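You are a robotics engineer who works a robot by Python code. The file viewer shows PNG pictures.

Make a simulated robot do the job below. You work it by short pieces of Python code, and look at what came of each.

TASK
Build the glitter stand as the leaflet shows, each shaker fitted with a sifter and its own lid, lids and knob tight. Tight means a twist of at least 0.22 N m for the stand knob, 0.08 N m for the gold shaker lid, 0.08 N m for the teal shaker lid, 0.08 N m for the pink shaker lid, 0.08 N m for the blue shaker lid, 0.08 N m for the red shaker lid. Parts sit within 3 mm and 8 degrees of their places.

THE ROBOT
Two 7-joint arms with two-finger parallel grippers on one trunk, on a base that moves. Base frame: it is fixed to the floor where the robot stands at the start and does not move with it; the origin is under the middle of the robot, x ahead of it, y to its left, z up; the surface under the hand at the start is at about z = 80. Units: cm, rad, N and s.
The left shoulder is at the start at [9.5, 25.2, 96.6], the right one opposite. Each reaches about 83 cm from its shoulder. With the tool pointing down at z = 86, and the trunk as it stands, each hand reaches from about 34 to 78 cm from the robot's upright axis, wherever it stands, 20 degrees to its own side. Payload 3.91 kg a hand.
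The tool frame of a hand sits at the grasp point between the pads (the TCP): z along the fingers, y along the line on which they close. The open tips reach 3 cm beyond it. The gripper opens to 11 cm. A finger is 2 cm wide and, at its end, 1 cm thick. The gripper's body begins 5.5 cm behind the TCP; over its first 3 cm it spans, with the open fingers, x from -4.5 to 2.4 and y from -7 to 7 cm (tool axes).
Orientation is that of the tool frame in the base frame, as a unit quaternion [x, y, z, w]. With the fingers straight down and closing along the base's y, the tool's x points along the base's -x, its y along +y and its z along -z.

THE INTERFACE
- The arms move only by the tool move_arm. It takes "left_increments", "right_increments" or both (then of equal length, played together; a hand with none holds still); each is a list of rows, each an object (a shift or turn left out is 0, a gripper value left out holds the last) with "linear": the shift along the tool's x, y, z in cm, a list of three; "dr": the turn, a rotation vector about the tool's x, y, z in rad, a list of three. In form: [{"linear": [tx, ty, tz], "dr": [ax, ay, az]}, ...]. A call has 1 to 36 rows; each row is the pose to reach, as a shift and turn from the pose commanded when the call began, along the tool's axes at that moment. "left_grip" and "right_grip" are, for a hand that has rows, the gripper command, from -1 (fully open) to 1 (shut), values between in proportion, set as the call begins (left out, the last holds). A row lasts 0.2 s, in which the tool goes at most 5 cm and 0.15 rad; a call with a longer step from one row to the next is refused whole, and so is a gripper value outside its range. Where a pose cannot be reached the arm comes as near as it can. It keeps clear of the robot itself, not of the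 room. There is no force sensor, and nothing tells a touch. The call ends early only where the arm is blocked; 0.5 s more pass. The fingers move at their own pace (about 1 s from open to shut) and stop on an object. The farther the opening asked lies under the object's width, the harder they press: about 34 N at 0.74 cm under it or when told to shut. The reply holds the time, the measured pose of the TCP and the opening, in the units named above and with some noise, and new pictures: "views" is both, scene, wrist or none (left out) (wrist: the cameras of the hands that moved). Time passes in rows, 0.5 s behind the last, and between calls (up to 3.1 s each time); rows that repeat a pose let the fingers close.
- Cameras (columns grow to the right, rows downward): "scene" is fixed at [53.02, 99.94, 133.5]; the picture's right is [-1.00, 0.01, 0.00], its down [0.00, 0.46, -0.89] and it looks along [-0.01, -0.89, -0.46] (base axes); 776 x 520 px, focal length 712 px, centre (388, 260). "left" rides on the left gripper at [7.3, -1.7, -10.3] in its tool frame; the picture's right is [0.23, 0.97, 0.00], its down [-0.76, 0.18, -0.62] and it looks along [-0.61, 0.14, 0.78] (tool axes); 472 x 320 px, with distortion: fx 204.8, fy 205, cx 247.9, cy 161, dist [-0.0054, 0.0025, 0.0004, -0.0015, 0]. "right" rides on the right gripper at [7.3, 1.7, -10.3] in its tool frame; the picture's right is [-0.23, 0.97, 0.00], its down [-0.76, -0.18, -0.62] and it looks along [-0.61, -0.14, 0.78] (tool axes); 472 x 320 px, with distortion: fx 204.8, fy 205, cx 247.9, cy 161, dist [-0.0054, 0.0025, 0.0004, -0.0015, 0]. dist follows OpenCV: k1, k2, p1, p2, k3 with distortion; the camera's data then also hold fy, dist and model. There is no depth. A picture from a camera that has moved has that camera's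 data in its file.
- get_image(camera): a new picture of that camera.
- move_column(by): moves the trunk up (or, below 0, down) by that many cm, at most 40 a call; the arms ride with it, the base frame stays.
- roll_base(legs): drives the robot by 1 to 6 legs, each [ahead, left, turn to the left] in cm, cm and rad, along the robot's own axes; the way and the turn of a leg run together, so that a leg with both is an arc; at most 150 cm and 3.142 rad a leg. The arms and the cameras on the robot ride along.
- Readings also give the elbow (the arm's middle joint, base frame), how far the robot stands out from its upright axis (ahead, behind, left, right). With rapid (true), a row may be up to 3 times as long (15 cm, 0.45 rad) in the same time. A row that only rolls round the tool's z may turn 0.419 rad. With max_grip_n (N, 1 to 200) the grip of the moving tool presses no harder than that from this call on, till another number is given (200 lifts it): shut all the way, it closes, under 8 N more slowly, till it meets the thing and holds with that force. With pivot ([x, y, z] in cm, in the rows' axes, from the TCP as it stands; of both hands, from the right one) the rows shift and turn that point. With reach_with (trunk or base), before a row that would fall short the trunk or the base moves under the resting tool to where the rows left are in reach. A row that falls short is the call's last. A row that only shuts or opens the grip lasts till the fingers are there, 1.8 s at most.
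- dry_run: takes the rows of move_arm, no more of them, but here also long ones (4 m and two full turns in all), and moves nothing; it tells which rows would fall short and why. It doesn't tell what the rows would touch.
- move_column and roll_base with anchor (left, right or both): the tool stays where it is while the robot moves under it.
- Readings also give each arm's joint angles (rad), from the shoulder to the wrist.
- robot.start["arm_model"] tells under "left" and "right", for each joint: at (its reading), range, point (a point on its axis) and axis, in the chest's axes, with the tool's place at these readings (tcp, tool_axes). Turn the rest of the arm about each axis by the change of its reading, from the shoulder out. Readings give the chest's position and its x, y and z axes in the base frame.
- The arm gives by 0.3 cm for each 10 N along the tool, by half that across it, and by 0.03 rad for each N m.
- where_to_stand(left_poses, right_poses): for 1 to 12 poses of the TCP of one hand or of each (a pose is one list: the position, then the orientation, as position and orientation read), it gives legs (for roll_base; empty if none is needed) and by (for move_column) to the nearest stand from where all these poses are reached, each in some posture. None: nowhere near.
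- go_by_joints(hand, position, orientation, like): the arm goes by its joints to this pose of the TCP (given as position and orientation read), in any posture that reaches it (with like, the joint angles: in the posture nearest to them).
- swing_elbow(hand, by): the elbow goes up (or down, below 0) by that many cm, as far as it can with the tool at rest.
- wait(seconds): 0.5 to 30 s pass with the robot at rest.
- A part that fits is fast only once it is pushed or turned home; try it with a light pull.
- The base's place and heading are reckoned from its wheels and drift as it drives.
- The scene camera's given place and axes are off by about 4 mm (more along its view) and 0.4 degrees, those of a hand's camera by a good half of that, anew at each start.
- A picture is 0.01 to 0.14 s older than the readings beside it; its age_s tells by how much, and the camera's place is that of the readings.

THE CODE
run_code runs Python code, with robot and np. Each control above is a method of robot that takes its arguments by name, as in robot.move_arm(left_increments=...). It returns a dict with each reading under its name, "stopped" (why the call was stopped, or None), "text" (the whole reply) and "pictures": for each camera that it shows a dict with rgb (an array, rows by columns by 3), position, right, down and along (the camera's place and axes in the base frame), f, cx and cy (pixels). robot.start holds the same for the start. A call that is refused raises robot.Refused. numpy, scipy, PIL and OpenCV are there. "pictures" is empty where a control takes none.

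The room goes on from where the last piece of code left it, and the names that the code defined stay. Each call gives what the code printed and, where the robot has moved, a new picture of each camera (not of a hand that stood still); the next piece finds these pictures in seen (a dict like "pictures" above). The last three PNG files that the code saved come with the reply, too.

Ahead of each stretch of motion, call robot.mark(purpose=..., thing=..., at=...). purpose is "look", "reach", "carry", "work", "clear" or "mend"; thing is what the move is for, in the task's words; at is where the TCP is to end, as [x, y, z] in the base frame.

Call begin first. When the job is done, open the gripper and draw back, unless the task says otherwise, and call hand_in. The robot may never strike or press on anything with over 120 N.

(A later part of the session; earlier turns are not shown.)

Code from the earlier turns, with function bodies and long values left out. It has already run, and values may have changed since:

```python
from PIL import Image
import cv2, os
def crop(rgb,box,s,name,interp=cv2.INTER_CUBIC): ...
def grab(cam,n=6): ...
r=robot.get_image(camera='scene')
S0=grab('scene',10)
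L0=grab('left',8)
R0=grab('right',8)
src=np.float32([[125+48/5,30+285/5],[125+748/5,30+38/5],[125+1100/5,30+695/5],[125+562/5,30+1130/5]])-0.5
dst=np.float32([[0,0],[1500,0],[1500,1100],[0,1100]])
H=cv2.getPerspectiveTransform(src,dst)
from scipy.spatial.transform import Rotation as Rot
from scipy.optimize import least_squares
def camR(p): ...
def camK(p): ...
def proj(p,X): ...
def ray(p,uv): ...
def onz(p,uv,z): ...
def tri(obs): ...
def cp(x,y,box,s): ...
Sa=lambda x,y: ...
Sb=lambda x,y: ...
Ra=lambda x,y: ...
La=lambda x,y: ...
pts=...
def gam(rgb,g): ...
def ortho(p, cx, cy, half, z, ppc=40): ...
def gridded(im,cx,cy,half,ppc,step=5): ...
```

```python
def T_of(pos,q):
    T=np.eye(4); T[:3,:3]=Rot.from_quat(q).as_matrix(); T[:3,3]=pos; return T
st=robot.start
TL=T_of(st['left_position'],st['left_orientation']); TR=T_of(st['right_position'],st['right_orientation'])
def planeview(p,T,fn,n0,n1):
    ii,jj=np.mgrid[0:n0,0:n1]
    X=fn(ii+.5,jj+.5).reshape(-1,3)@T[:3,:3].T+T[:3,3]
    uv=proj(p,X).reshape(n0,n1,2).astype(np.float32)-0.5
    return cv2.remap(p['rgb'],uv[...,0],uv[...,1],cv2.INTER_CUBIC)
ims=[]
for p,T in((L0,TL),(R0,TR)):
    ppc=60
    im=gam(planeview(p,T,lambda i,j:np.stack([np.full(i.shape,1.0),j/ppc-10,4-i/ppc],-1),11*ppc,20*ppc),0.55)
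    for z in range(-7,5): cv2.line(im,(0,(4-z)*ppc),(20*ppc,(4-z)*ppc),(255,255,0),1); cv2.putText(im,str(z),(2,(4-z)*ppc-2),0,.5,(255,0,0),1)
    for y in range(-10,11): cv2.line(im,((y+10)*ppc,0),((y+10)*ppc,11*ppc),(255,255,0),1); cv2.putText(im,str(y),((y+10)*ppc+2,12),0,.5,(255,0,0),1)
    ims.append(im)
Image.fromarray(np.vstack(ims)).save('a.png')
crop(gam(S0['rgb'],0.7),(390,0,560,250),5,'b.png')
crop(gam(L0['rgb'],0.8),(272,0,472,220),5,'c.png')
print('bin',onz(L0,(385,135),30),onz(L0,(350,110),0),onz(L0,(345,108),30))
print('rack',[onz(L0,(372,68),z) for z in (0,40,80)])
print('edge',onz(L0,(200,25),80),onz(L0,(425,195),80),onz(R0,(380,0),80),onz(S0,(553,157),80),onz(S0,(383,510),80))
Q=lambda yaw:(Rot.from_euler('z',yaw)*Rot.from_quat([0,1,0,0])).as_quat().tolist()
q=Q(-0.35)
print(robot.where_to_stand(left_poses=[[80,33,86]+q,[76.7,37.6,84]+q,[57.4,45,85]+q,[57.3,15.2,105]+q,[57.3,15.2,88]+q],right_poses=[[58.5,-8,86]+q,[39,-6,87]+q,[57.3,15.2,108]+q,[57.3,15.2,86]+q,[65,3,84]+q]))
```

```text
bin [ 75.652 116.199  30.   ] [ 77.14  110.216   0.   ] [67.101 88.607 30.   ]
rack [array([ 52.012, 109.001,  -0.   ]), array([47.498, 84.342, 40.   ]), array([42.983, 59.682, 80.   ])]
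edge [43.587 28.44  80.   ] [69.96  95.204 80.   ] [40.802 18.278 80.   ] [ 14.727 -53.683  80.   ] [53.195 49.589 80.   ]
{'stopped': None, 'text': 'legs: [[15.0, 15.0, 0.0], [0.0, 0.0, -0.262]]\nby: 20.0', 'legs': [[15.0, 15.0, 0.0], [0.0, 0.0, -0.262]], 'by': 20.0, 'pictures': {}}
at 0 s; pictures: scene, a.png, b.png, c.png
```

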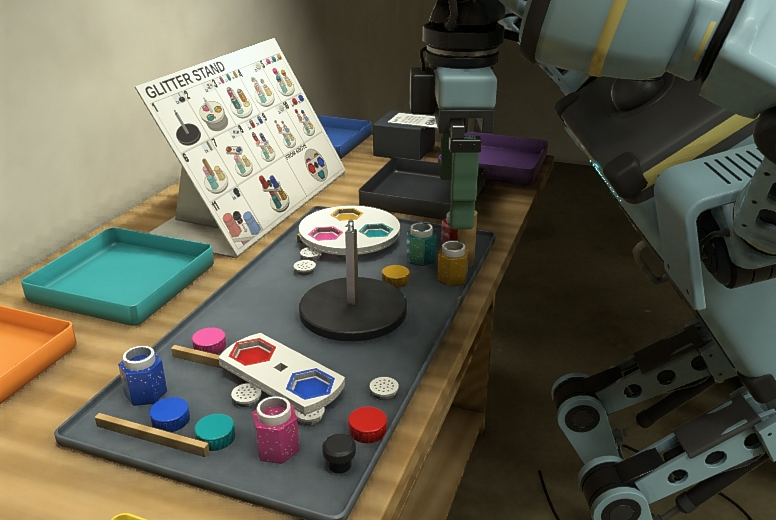

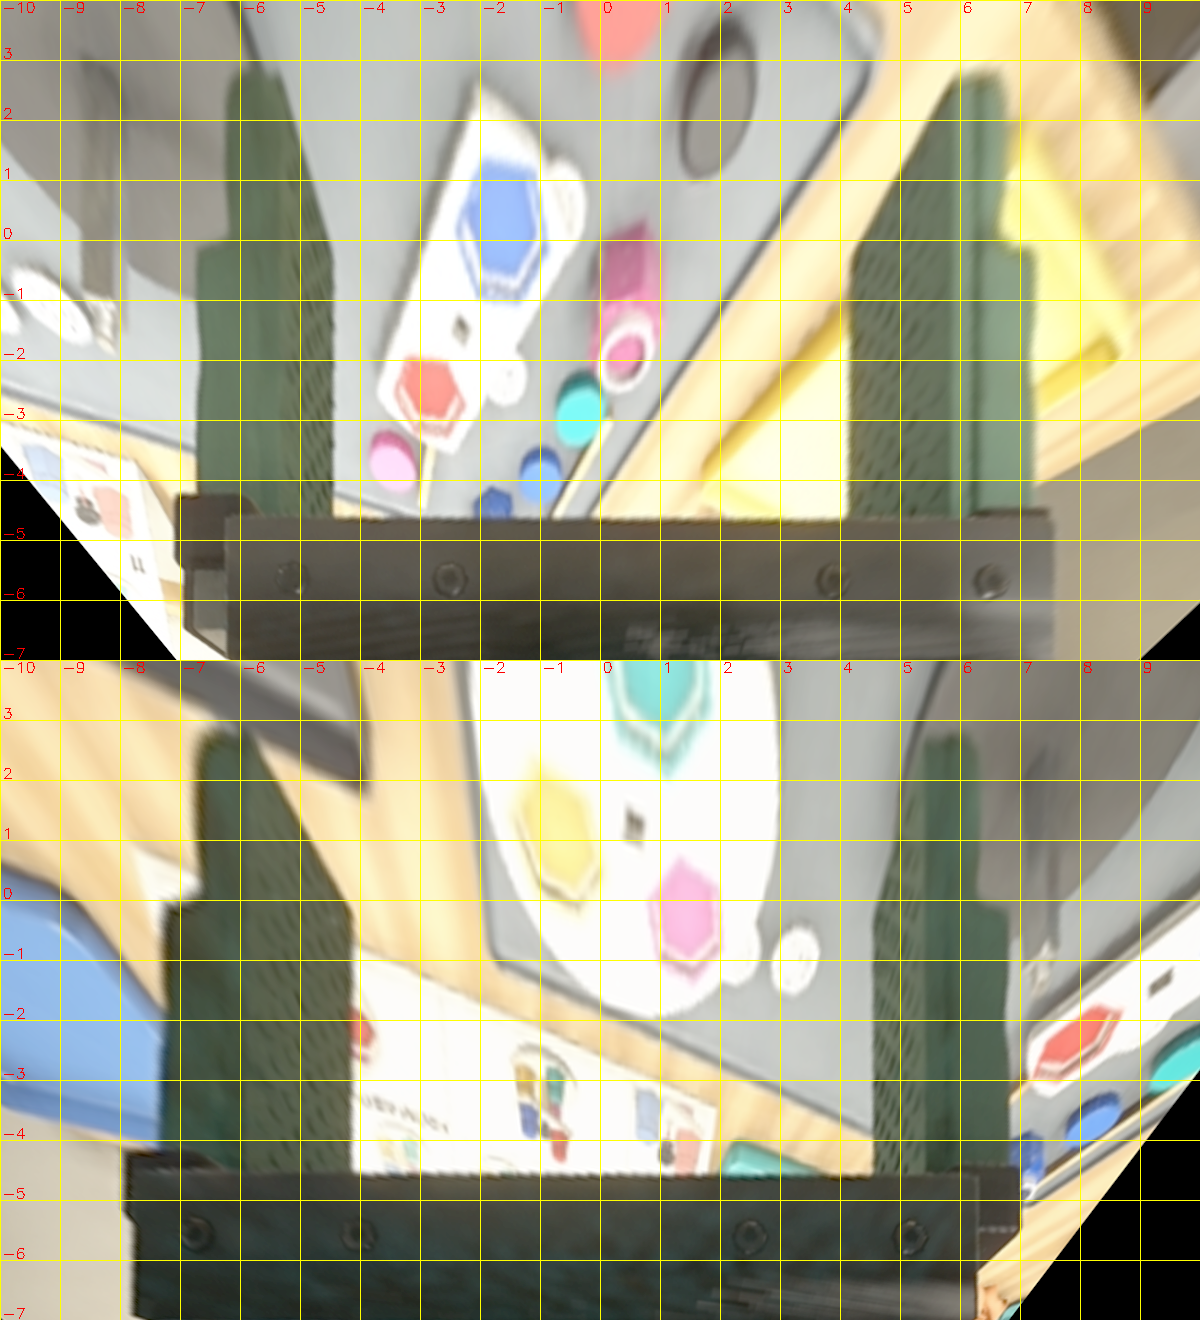

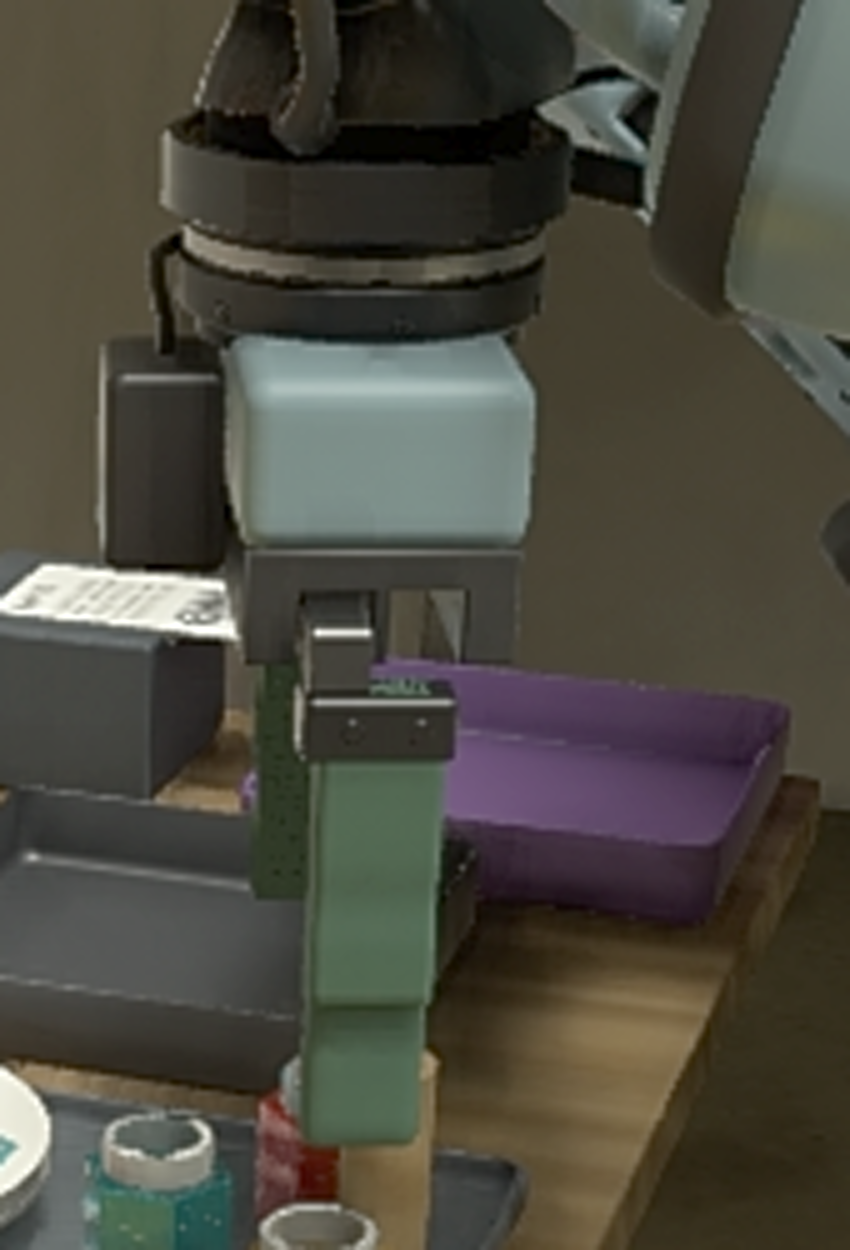

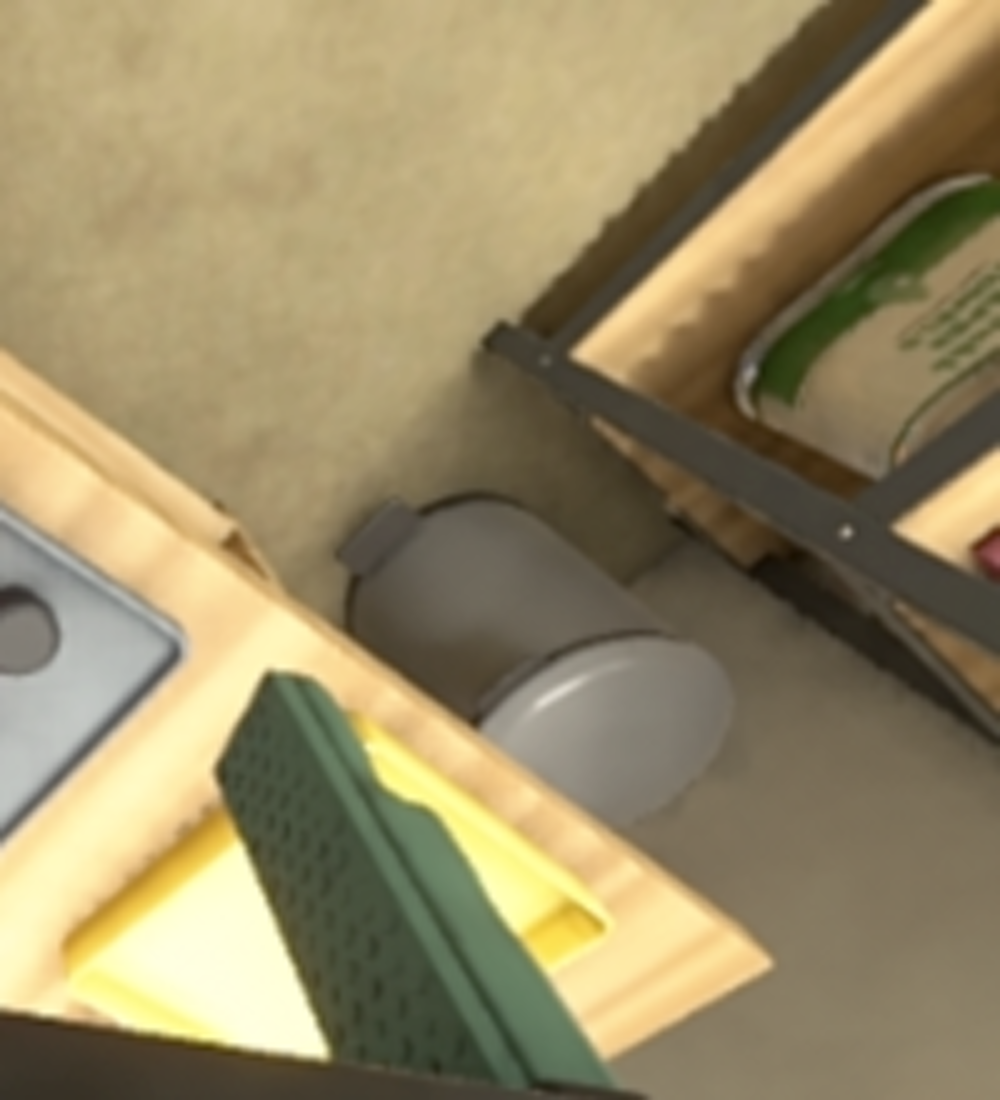

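```python
AM=robot.start['arm_model']
def rodr(a,th):
    K=np.array([[0,-a[2],a[1]],[a[2],0,-a[0]],[-a[1],a[0],0]]); return np.eye(3)+np.sin(th)*K+(1-np.cos(th))*K@K
def fk_chest(h,q,jac=False):
    m=AM[h]; R=np.eye(3); t=np.zeros(3); ax=[];pt=[]
    for i in range(7):
        a=np.array(m['axis'][i]); a=a/np.linalg.norm(a); p=np.array(m['point'][i])
        ax.append(R@a); pt.append(R@p+t)
        Ri=rodr(a,q[i]-m['at'][i]); t=t+R@(p-Ri@p); R=R@Ri
    T=np.eye(4); T[:3,3]=R@np.array(m['tcp'])+t
    A=np.array(m['tool_axes']).T; U,_,Vt=np.linalg.svd(A); T[:3,:3]=R@(U@Vt)
    if jac:
        J=np.array([np.r_[np.cross(a,T[:3,3]-p),a] for a,p in zip(ax,pt)]).T
        return T,J,pt
    return T
def chestT(r):
    T=np.eye(4); A=np.array(r['chest axes']).T; U,_,Vt=np.linalg.svd(A); T[:3,:3]=U@Vt; T[:3,3]=r['chest position']; return T
C0=chestT(robot.start)
for h in('left','right'): print(C0@fk_chest(h,robot.start[h+'_joint angles']))
def ik(h,Tb,C,q0,it=150):
    Tc=np.linalg.inv(C)@Tb; q=np.array(q0,float); rg=np.array(AM[h]['range']); mid=rg.mean(1); hw=(rg[:,1]-rg[:,0])/2
    W=np.diag([1,1,1,20,20,20.])
    for k in range(it):
        T,J,_=fk_chest(h,q,True)
        e=W@np.r_[Tc[:3,3]-T[:3,3],Rot.from_matrix(Tc[:3,:3]@T[:3,:3].T).as_rotvec()]; J=W@J
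        Ji=J.T@np.linalg.inv(J@J.T+1.0*np.eye(6))
        dq=Ji@e
        if k<it-20: dq+=(np.eye(7)-np.linalg.pinv(J)@J)@(-0.1*((q-mid)/hw)**5)
        n=np.abs(dq).max()
        if n>0.2: dq*=0.2/n
        q=np.clip(q+dq,rg[:,0],rg[:,1])
    return q,np.linalg.norm(e),np.minimum(q-rg[:,0],rg[:,1]-q)
def Tdown(p,yaw):
    T=np.eye(4); T[:3,:3]=(Rot.from_euler('z',yaw)*Rot.from_quat([0,1,0,0])).as_matrix(); T[:3,3]=p; return T
def planar(x,y,a):
    T=np.eye(4); T[:3,:3]=Rot.from_euler('z',a).as_matrix(); T[:2,3]=x,y; return T
tests={'left':[(80,33,87),(76.7,37.6,84),(57.4,45,85),(53,33,84),(57.3,15.2,103),(57.3,15.2,88),(53,17,90)],'right':[(58.5,-8,86),(39,-6,87),(38,0,100),(57.3,15.2,103),(57.3,15.2,86),(65,3,84),(59,20,102)]}
B=planar(11.2,31,-0.35)
for nm,C in(('now',B@C0),):
  for h in tests:
    for p in tests[h]:
        q,e,m=ik(h,Tdown(p,-0.35),C,robot.start[h+'_joint angles']); print(nm,h,p,q.round(2),round(e,2),m.min().round(2),m.argmin())
print(AM['left']['range'])
```

```text
[[ -1.      0.001   0.001  45.776]
 [  0.001   1.      0.001  36.781]
 [ -0.001   0.001  -1.    109.656]
 [  0.      0.      0.      1.   ]]
[[ -1.     -0.      0.002  42.625]
 [ -0.      1.     -0.     -5.711]
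 [ -0.002  -0.     -1.    114.884]
 [  0.      0.      0.      1.   ]]
now left (80, 33, 87) [-0.56  2.56  1.23  1.26  1.9  -1.53  0.62] 0.0 0.0 1
now left (76.7, 37.6, 84) [-0.48  2.4   1.1   1.53  1.89 -1.43  0.69] 0.0 0.17 1
now left (57.4, 45, 85) [ 0.07  2.07  0.71  2.35  1.92 -1.33  1.04] 0.0 0.16 3
now left (53, 33, 84) [-0.35  2.4   1.19  2.32  1.89 -1.31  1.46] 0.0 0.16 1
now left (57.3, 15.2, 103) [-0.33  2.57  1.54  1.53  2.14 -1.71  1.31] 15.2 0.0 1
now left (57.3, 15.2, 88) [-0.63  2.57  1.53  1.75  1.85 -1.56  1.46] 13.12 0.0 1
now left (53, 17, 90) [-0.54  2.57  1.53  1.88  1.93 -1.54  1.56] 11.21 0.0 1
now right (58.5, -8, 86) [ 2.4   0.66 -1.58  1.58 -1.43  1.67 -2.21] 0.0 0.34 5
now right (39, -6, 87) [ 2.37  1.09 -1.39  2.33 -1.31  1.74 -1.87] 0.0 0.18 3
now right (38, 0, 100) [ 2.64  0.84 -1.23  2.18 -0.95  1.9  -1.65] 0.0 0.1 5
now right (57.3, 15.2, 103) [ 2.71  0.14 -1.45  1.36 -1.12  1.84 -1.83] 0.0 0.17 5
now right (57.3, 15.2, 86) [ 2.44  0.21 -1.58  1.65 -1.36  1.59 -1.7 ] 0.0 0.42 5
now right (65, 3, 84) [ 2.38  0.31 -1.62  1.34 -1.43  1.6  -2.12] 0.0 0.4 5
now right (59, 20, 102) [ 2.7  -0.01 -1.46  1.23 -1.14  1.81 -1.82] 0.0 0.19 5
[[-1.15192, 2.96706], [-0.40143, 2.56563], [-2.56563, 2.56563], [0.03491, 2.51327], [-2.86234, 2.86234], [-2.00713, 2.00713], [-3.00197, 3.00197]]
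at 0 s; pictures: none, as the robot has not moved
```

```python
import time
t0=time.time()
for h in('left','right'):
  for z in(85,101):
    print(h,z); ys=list(range(45,-35,-8)); print('    ',ys)
    for x in(72,66,60,54,48,42,36):
        row=[]
        for y in ys:
            if (h=='left' and y<-8) or (h=='right' and y>32): row.append('  .  '); continue
            q,e,m=ik(h,Tdown((x,y,z),0),C0,robot.start[h+'_joint angles'],70)
            row.append('  -  ' if e>0.1 else '%.2f%s'%(m[:6].min(),'abcdefg'[m[:6].argmin()]))
        print(x,' '.join(row))
print(time.time()-t0)
T,J,pt=fk_chest('left',AM['left']['at'],True); print(np.linalg.norm(pt[1]-pt[3]),np.linalg.norm(pt[5]-pt[3]),np.linalg.norm(pt[5]-T[:3,3]))
```

```text
left 85
     [45, 37, 29, 21, 13, 5, -3, -11, -19, -27]
72   -     -     -     -     -     -     -     .     .     .  
66 0.14b 0.09b 0.00b   -     -     -     -     .     .     .  
60 0.32b 0.25b 0.15b 0.01b   -     -     -     .     .     .  
54 0.46b 0.37b 0.26b 0.11b   -     -     -     .     .     .  
48 0.58b 0.48b 0.35b 0.19b 0.01b   -     -     .     .     .  
42 0.48d 0.35d 0.28d 0.25b 0.05b   -     -     .     .     .  
36 0.12f 0.15d 0.08d 0.08d 0.06b   -     -     .     .     .  
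left 101
     [45, 37, 29, 21, 13, 5, -3, -11, -19, -27]
72   -     -     -     -     -     -     -     .     .     .  
66   -     -     -     -     -     -     -     .     .     .  
60 0.18b 0.13b 0.04b   -     -     -     -     .     .     .  
54 0.29f 0.26b 0.17b 0.04b   -     -     -     .     .     .  
48 0.31f 0.34f 0.26b 0.13b   -     -     -     .     .     .  
42 0.31f 0.34f 0.34b 0.20b 0.02b   -     -     .     .     .  
36 0.31f 0.33f 0.35d 0.27b 0.06b   -     -     .     .     .  
right 85
     [45, 37, 29, 21, 13, 5, -3, -11, -19, -27]
72   .     .     -     -     -     -     -     -   0.34f 0.34f
66   .     .     -     -     -     -   0.37f 0.37f 0.36f 0.35f
60   .     .     -     -     -   0.34b 0.40f 0.39f 0.36f 0.34f
54   .     .     -     -   0.18b 0.42f 0.41f 0.39f 0.36f 0.32f
48   .     .     -     -   0.25b 0.44f 0.43f 0.40f 0.36f 0.31f
42   .     .     -   0.01b 0.27b 0.46f 0.44f 0.38d 0.29d 0.28d
36   .     .     -   0.01b 0.26b 0.47f 0.35d 0.19d 0.09d 0.07d
right 101
     [45, 37, 29, 21, 13, 5, -3, -11, -19, -27]
72   .     .     -     -     -     -     -     -     -     -  
66   .     .     -     -     -     -     -   0.12f 0.11f 0.10f
60   .     .     -     -     -   0.13f 0.16f 0.15f 0.12f 0.09f
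54   .     .     -     -   0.03b 0.19f 0.18f 0.16f 0.12f 0.07f
48   .     .     -     -   0.18b 0.21f 0.20f 0.16f 0.11f 0.04f
42   .     .     -     -   0.23f 0.23f 0.21f 0.16f 0.10f 0.02f
36   .     .     -     -   0.24a 0.25f 0.22f 0.17f 0.10f 0.00f
5.38071870803833
33.417722842826976 30.867442394859996 19.005296630150237
at 0 s; pictures: none, as the robot has not moved
```

```python
robot.mark(purpose='reach',thing='lower tier (take a working height)',at=[42.7,-5.7,114.6])
r=robot.move_column(by=15,anchor='both'); print(r['text'])
last=r
```

```text
time_s: 2.9
left_position: [45.88, 36.68, 109.43]
left_orientation: [0.0, 1.0, 0.0, -0.001]
left_grip_width: 10.99
left_joint angles: [0.073, 2.231, 0.583, 1.813, 2.157, -1.48, 0.545]
left_elbow: [18.3, 50.46, 129.61]
right_position: [42.87, -5.67, 114.56]
right_orientation: [0.001, 1.0, 0.0, 0.0]
right_grip_width: 11.03
right_joint angles: [2.627, 0.382, -1.553, 1.705, -1.031, 1.714, -1.773]
right_elbow: [34.38, -34.72, 127.58]
trunk travel left (down, up): [-37.5, 13.9]
robot x, y, heading: [-0.04, 0.44, -0.002]
stands out: [51.0, 30.0, 58.6, 40.7]
chest position: [5.05, -0.03, 111.93]
chest axes: [[0.8742, 0.0, -0.4856], [0.0, 1.0, 0.0], [0.4856, 0.0, 0.8742]]
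at 3 s; pictures: scene
```

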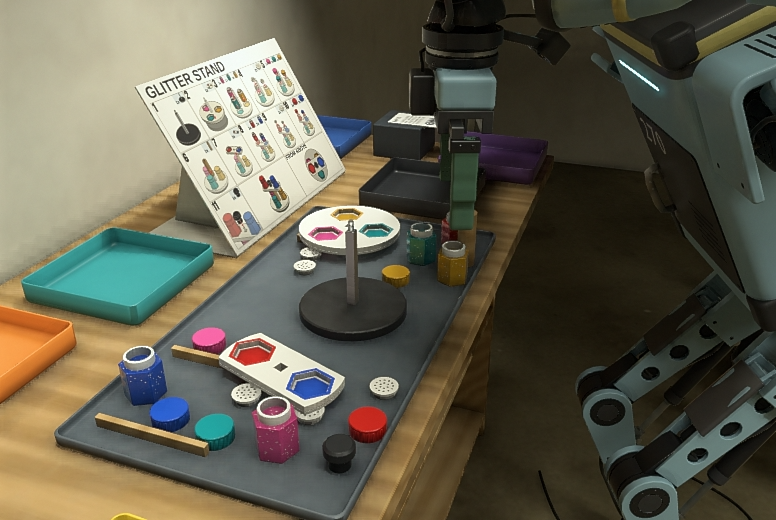

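```python
C1=chestT(last)
qR=np.array(last['right_joint angles']); 
print(AM['left']['axis'],AM['right']['axis'])
qLn=np.array([2.6,0.5,-1.55,1.7,-1.0,1.7,-1.77])
for s in [(1,1,1),(1,-1,1),(-1,1,1),(-1,-1,1),(1,1,-1),(-1,-1,-1),(1,-1,-1),(-1,1,-1)]:
    q=qR.copy(); q[2]*=s[0]; q[4]*=s[1]; q[6]*=s[2]
    T=C1@fk_chest('left',q); print(s,T[:3,3],T[:3,2],T[:3,0])
for h in('right',):
  for z in(84,104):
    print(h,z); ys=list(range(13,-45,-8)); print('    ',ys)
    for x in(72,66,60,54,48,42,36):
        row=[]
        for y in ys:
            q,e,m=ik(h,Tdown((x,y,z),0),C1,qR,70)
            row.append('  -  ' if e>0.1 else '%.2f%s'%(m[:6].min(),'abcdefg'[m[:6].argmin()]))
        print(x,' '.join(row))
```

```text
[[0.0, -1.0, 0.0], [0.9365, 0.0, 0.3506], [0.2399, -0.7292, -0.6409], [0.8072, 0.5166, -0.2855], [-0.5374, 0.4431, -0.7176], [-0.362, -0.8897, -0.2782], [-0.6095, 0.0, 0.7928]] [[0.0, -1.0, 0.0], [0.9828, 0.0, -0.1847], [0.1779, -0.2687, 0.9466], [-0.9772, -0.1615, 0.1378], [-0.0772, 0.8751, 0.4778], [-0.7662, 0.2546, -0.5901], [0.6103, 0.0005, -0.7922]]
(1, 1, 1) [ 42.667   5.743 114.617] [-0.001 -0.    -1.   ] [-1.    -0.001  0.001]
(1, -1, 1) [ 25.661   6.277 142.034] [-0.896  0.028  0.442] [0.414 0.41  0.813]
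(-1, 1, 1) [  6.842  61.157 130.51 ] [-0.754 -0.389  0.53 ] [-0.253 -0.572 -0.78 ]
(-1, -1, 1) [ 23.509  61.701 102.886] [ 0.123 -0.361 -0.924] [0.966 0.257 0.028]
(1, 1, -1) [ 42.672   5.745 114.617] [-0.001 -0.    -1.   ] [ 0.919  0.394 -0.001]
(-1, -1, -1) [ 23.504  61.699 102.886] [ 0.123 -0.361 -0.924] [-0.799 -0.589  0.124]
(1, -1, -1) [ 25.658   6.276 142.029] [-0.896  0.028  0.442] [-0.443 -0.019 -0.896]
(-1, 1, -1) [  6.844  61.159 130.515] [-0.754 -0.389  0.53 ] [0.472 0.241 0.848]
right 84
     [13, 5, -3, -11, -19, -27, -35, -43]
72   -     -     -     -     -     -     -     -  
66   -     -   0.26b 0.54b 0.59f 0.59f 0.59f   -  
60   -   0.25b 0.51b 0.61f 0.61f 0.61f 0.60f 0.60f
54 0.11b 0.39b 0.62f 0.62f 0.61f 0.61f 0.61f 0.61f
48 0.21b 0.46b 0.63f 0.62f 0.61f 0.60f 0.60f 0.61f
42 0.25b 0.49b 0.62d 0.48d 0.39d 0.38d 0.42d 0.53d
36 0.25b 0.48b 0.43d 0.28d 0.18d 0.16d 0.22d 0.34d
right 104
     [13, 5, -3, -11, -19, -27, -35, -43]
72   -     -     -     -     -     -     -     -  
66   -     -   0.14b 0.30f 0.30f 0.29f 0.27f   -  
60   -   0.22b 0.34f 0.34f 0.32f 0.30f 0.27f 0.25f
54 0.09b 0.37f 0.38f 0.36f 0.33f 0.29f 0.25f 0.22f
48 0.21b 0.41f 0.40f 0.37f 0.33f 0.27f 0.22f 0.17f
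42 0.26b 0.44f 0.42f 0.38f 0.32f 0.25f 0.18f 0.13f
36 0.27b 0.46f 0.44f 0.32d 0.23d 0.21d 0.15f 0.10f
at 3 s; pictures: none, as the robot has not moved
```

```python
robot.mark(purpose='reach',thing='lower tier (stand square before the glitter stand)',at=[50.7,9.9,114.6])
r=robot.roll_base(legs=[[7.1,32.0,-0.355]]); print(r['text']); last=r
```

```text
time_s: 6.2
left_position: [68.36, 48.93, 109.45]
left_orientation: [0.176, 0.984, 0.0, -0.001]
left_grip_width: 10.99
left_joint angles: [0.073, 2.229, 0.583, 1.812, 2.157, -1.482, 0.545]
left_elbow: [47.57, 71.53, 129.63]
right_position: [50.75, 10.2, 114.61]
right_orientation: [0.177, 0.984, 0.0, 0.001]
right_grip_width: 11.03
right_joint angles: [2.628, 0.382, -1.553, 1.705, -1.031, 1.714, -1.773]
right_elbow: [32.44, -14.09, 127.51]
trunk travel left (down, up): [-37.4, 14.0]
robot x, y, heading: [12.47, 30.48, -0.358]
stands out: [51.0, 30.0, 58.6, 40.7]
chest position: [17.48, 28.52, 111.87]
chest axes: [[0.8197, -0.3036, -0.4857], [0.347, 0.9379, -0.0005], [0.4556, -0.1682, 0.8741]]
at 6 s; pictures: scene, right, left
```

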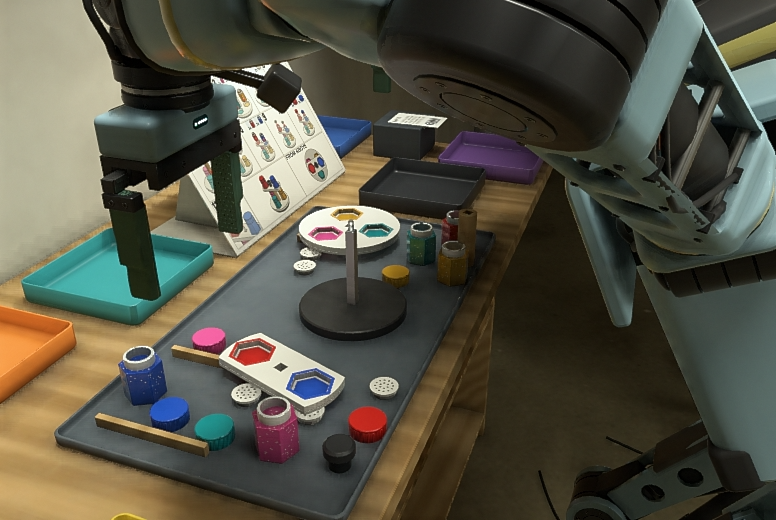

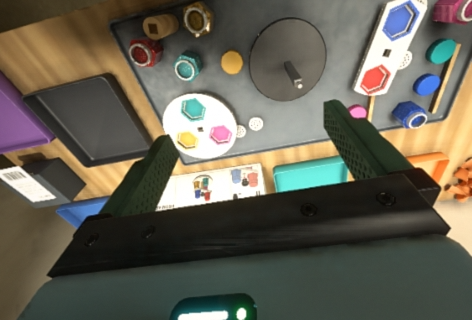

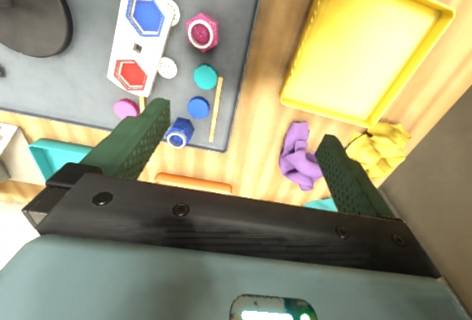

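```python
for i in range(4):
    p=robot.get_image(camera='right')['pictures']['right']; print(p['position'],p['right'].tolist(),p['along'].tolist(),p['age_s'],p['rgb'][100,100])
for c in('left','right'):
  for r_ in (robot.start,):
    p=r_['pictures'][c]; T=T_of(r_[c+'_position'],r_[c+'_orientation']); print(c,T[:3,:3].T@(p['position']-T[:3,3]),camR(p)@T[:3,:3])
print(L0['position'],R0['position'],last['pictures'].keys())
S1=grab('scene',6); L1=grab('left',6); R1=grab('right',6)
crop(R1['rgb'],(100,0,472,200),4,'a.png'); crop(L1['rgb'],(0,0,270,180),5,'b.png'); crop(gam(S1['rgb'],.7),(370,190,500,300),10,'c.png')
```

```text
[ 44.26  14.38 124.98] [0.5526, 0.8335, 0.0005] [0.5209, -0.3449, -0.7808] 0.024 [73 71 68]
[ 44.26  14.38 124.98] [0.5526, 0.8335, 0.0005] [0.5209, -0.3449, -0.7808] 0.024 [75 73 69]
[ 44.26  14.38 124.98] [0.5526, 0.8335, 0.0005] [0.5209, -0.3449, -0.7808] 0.024 [70 69 64]
[ 44.26  14.38 124.98] [0.5526, 0.8335, 0.0005] [0.5209, -0.3449, -0.7808] 0.024 [71 71 65]
left [  7.34  -1.53 -10.34] [[ 0.228  0.974 -0.002]
 [-0.762  0.177 -0.623]
 [-0.606  0.144  0.782]]
right [  7.443   1.705 -10.38 ] [[-0.227  0.974 -0.   ]
 [-0.761 -0.177 -0.625]
 [-0.608 -0.141  0.781]]
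[ 38.49  35.14 119.81] [ 35.29  -4.02 125.01] dict_keys(['scene'])
at 6 s; pictures: a.png, b.png, c.png
```

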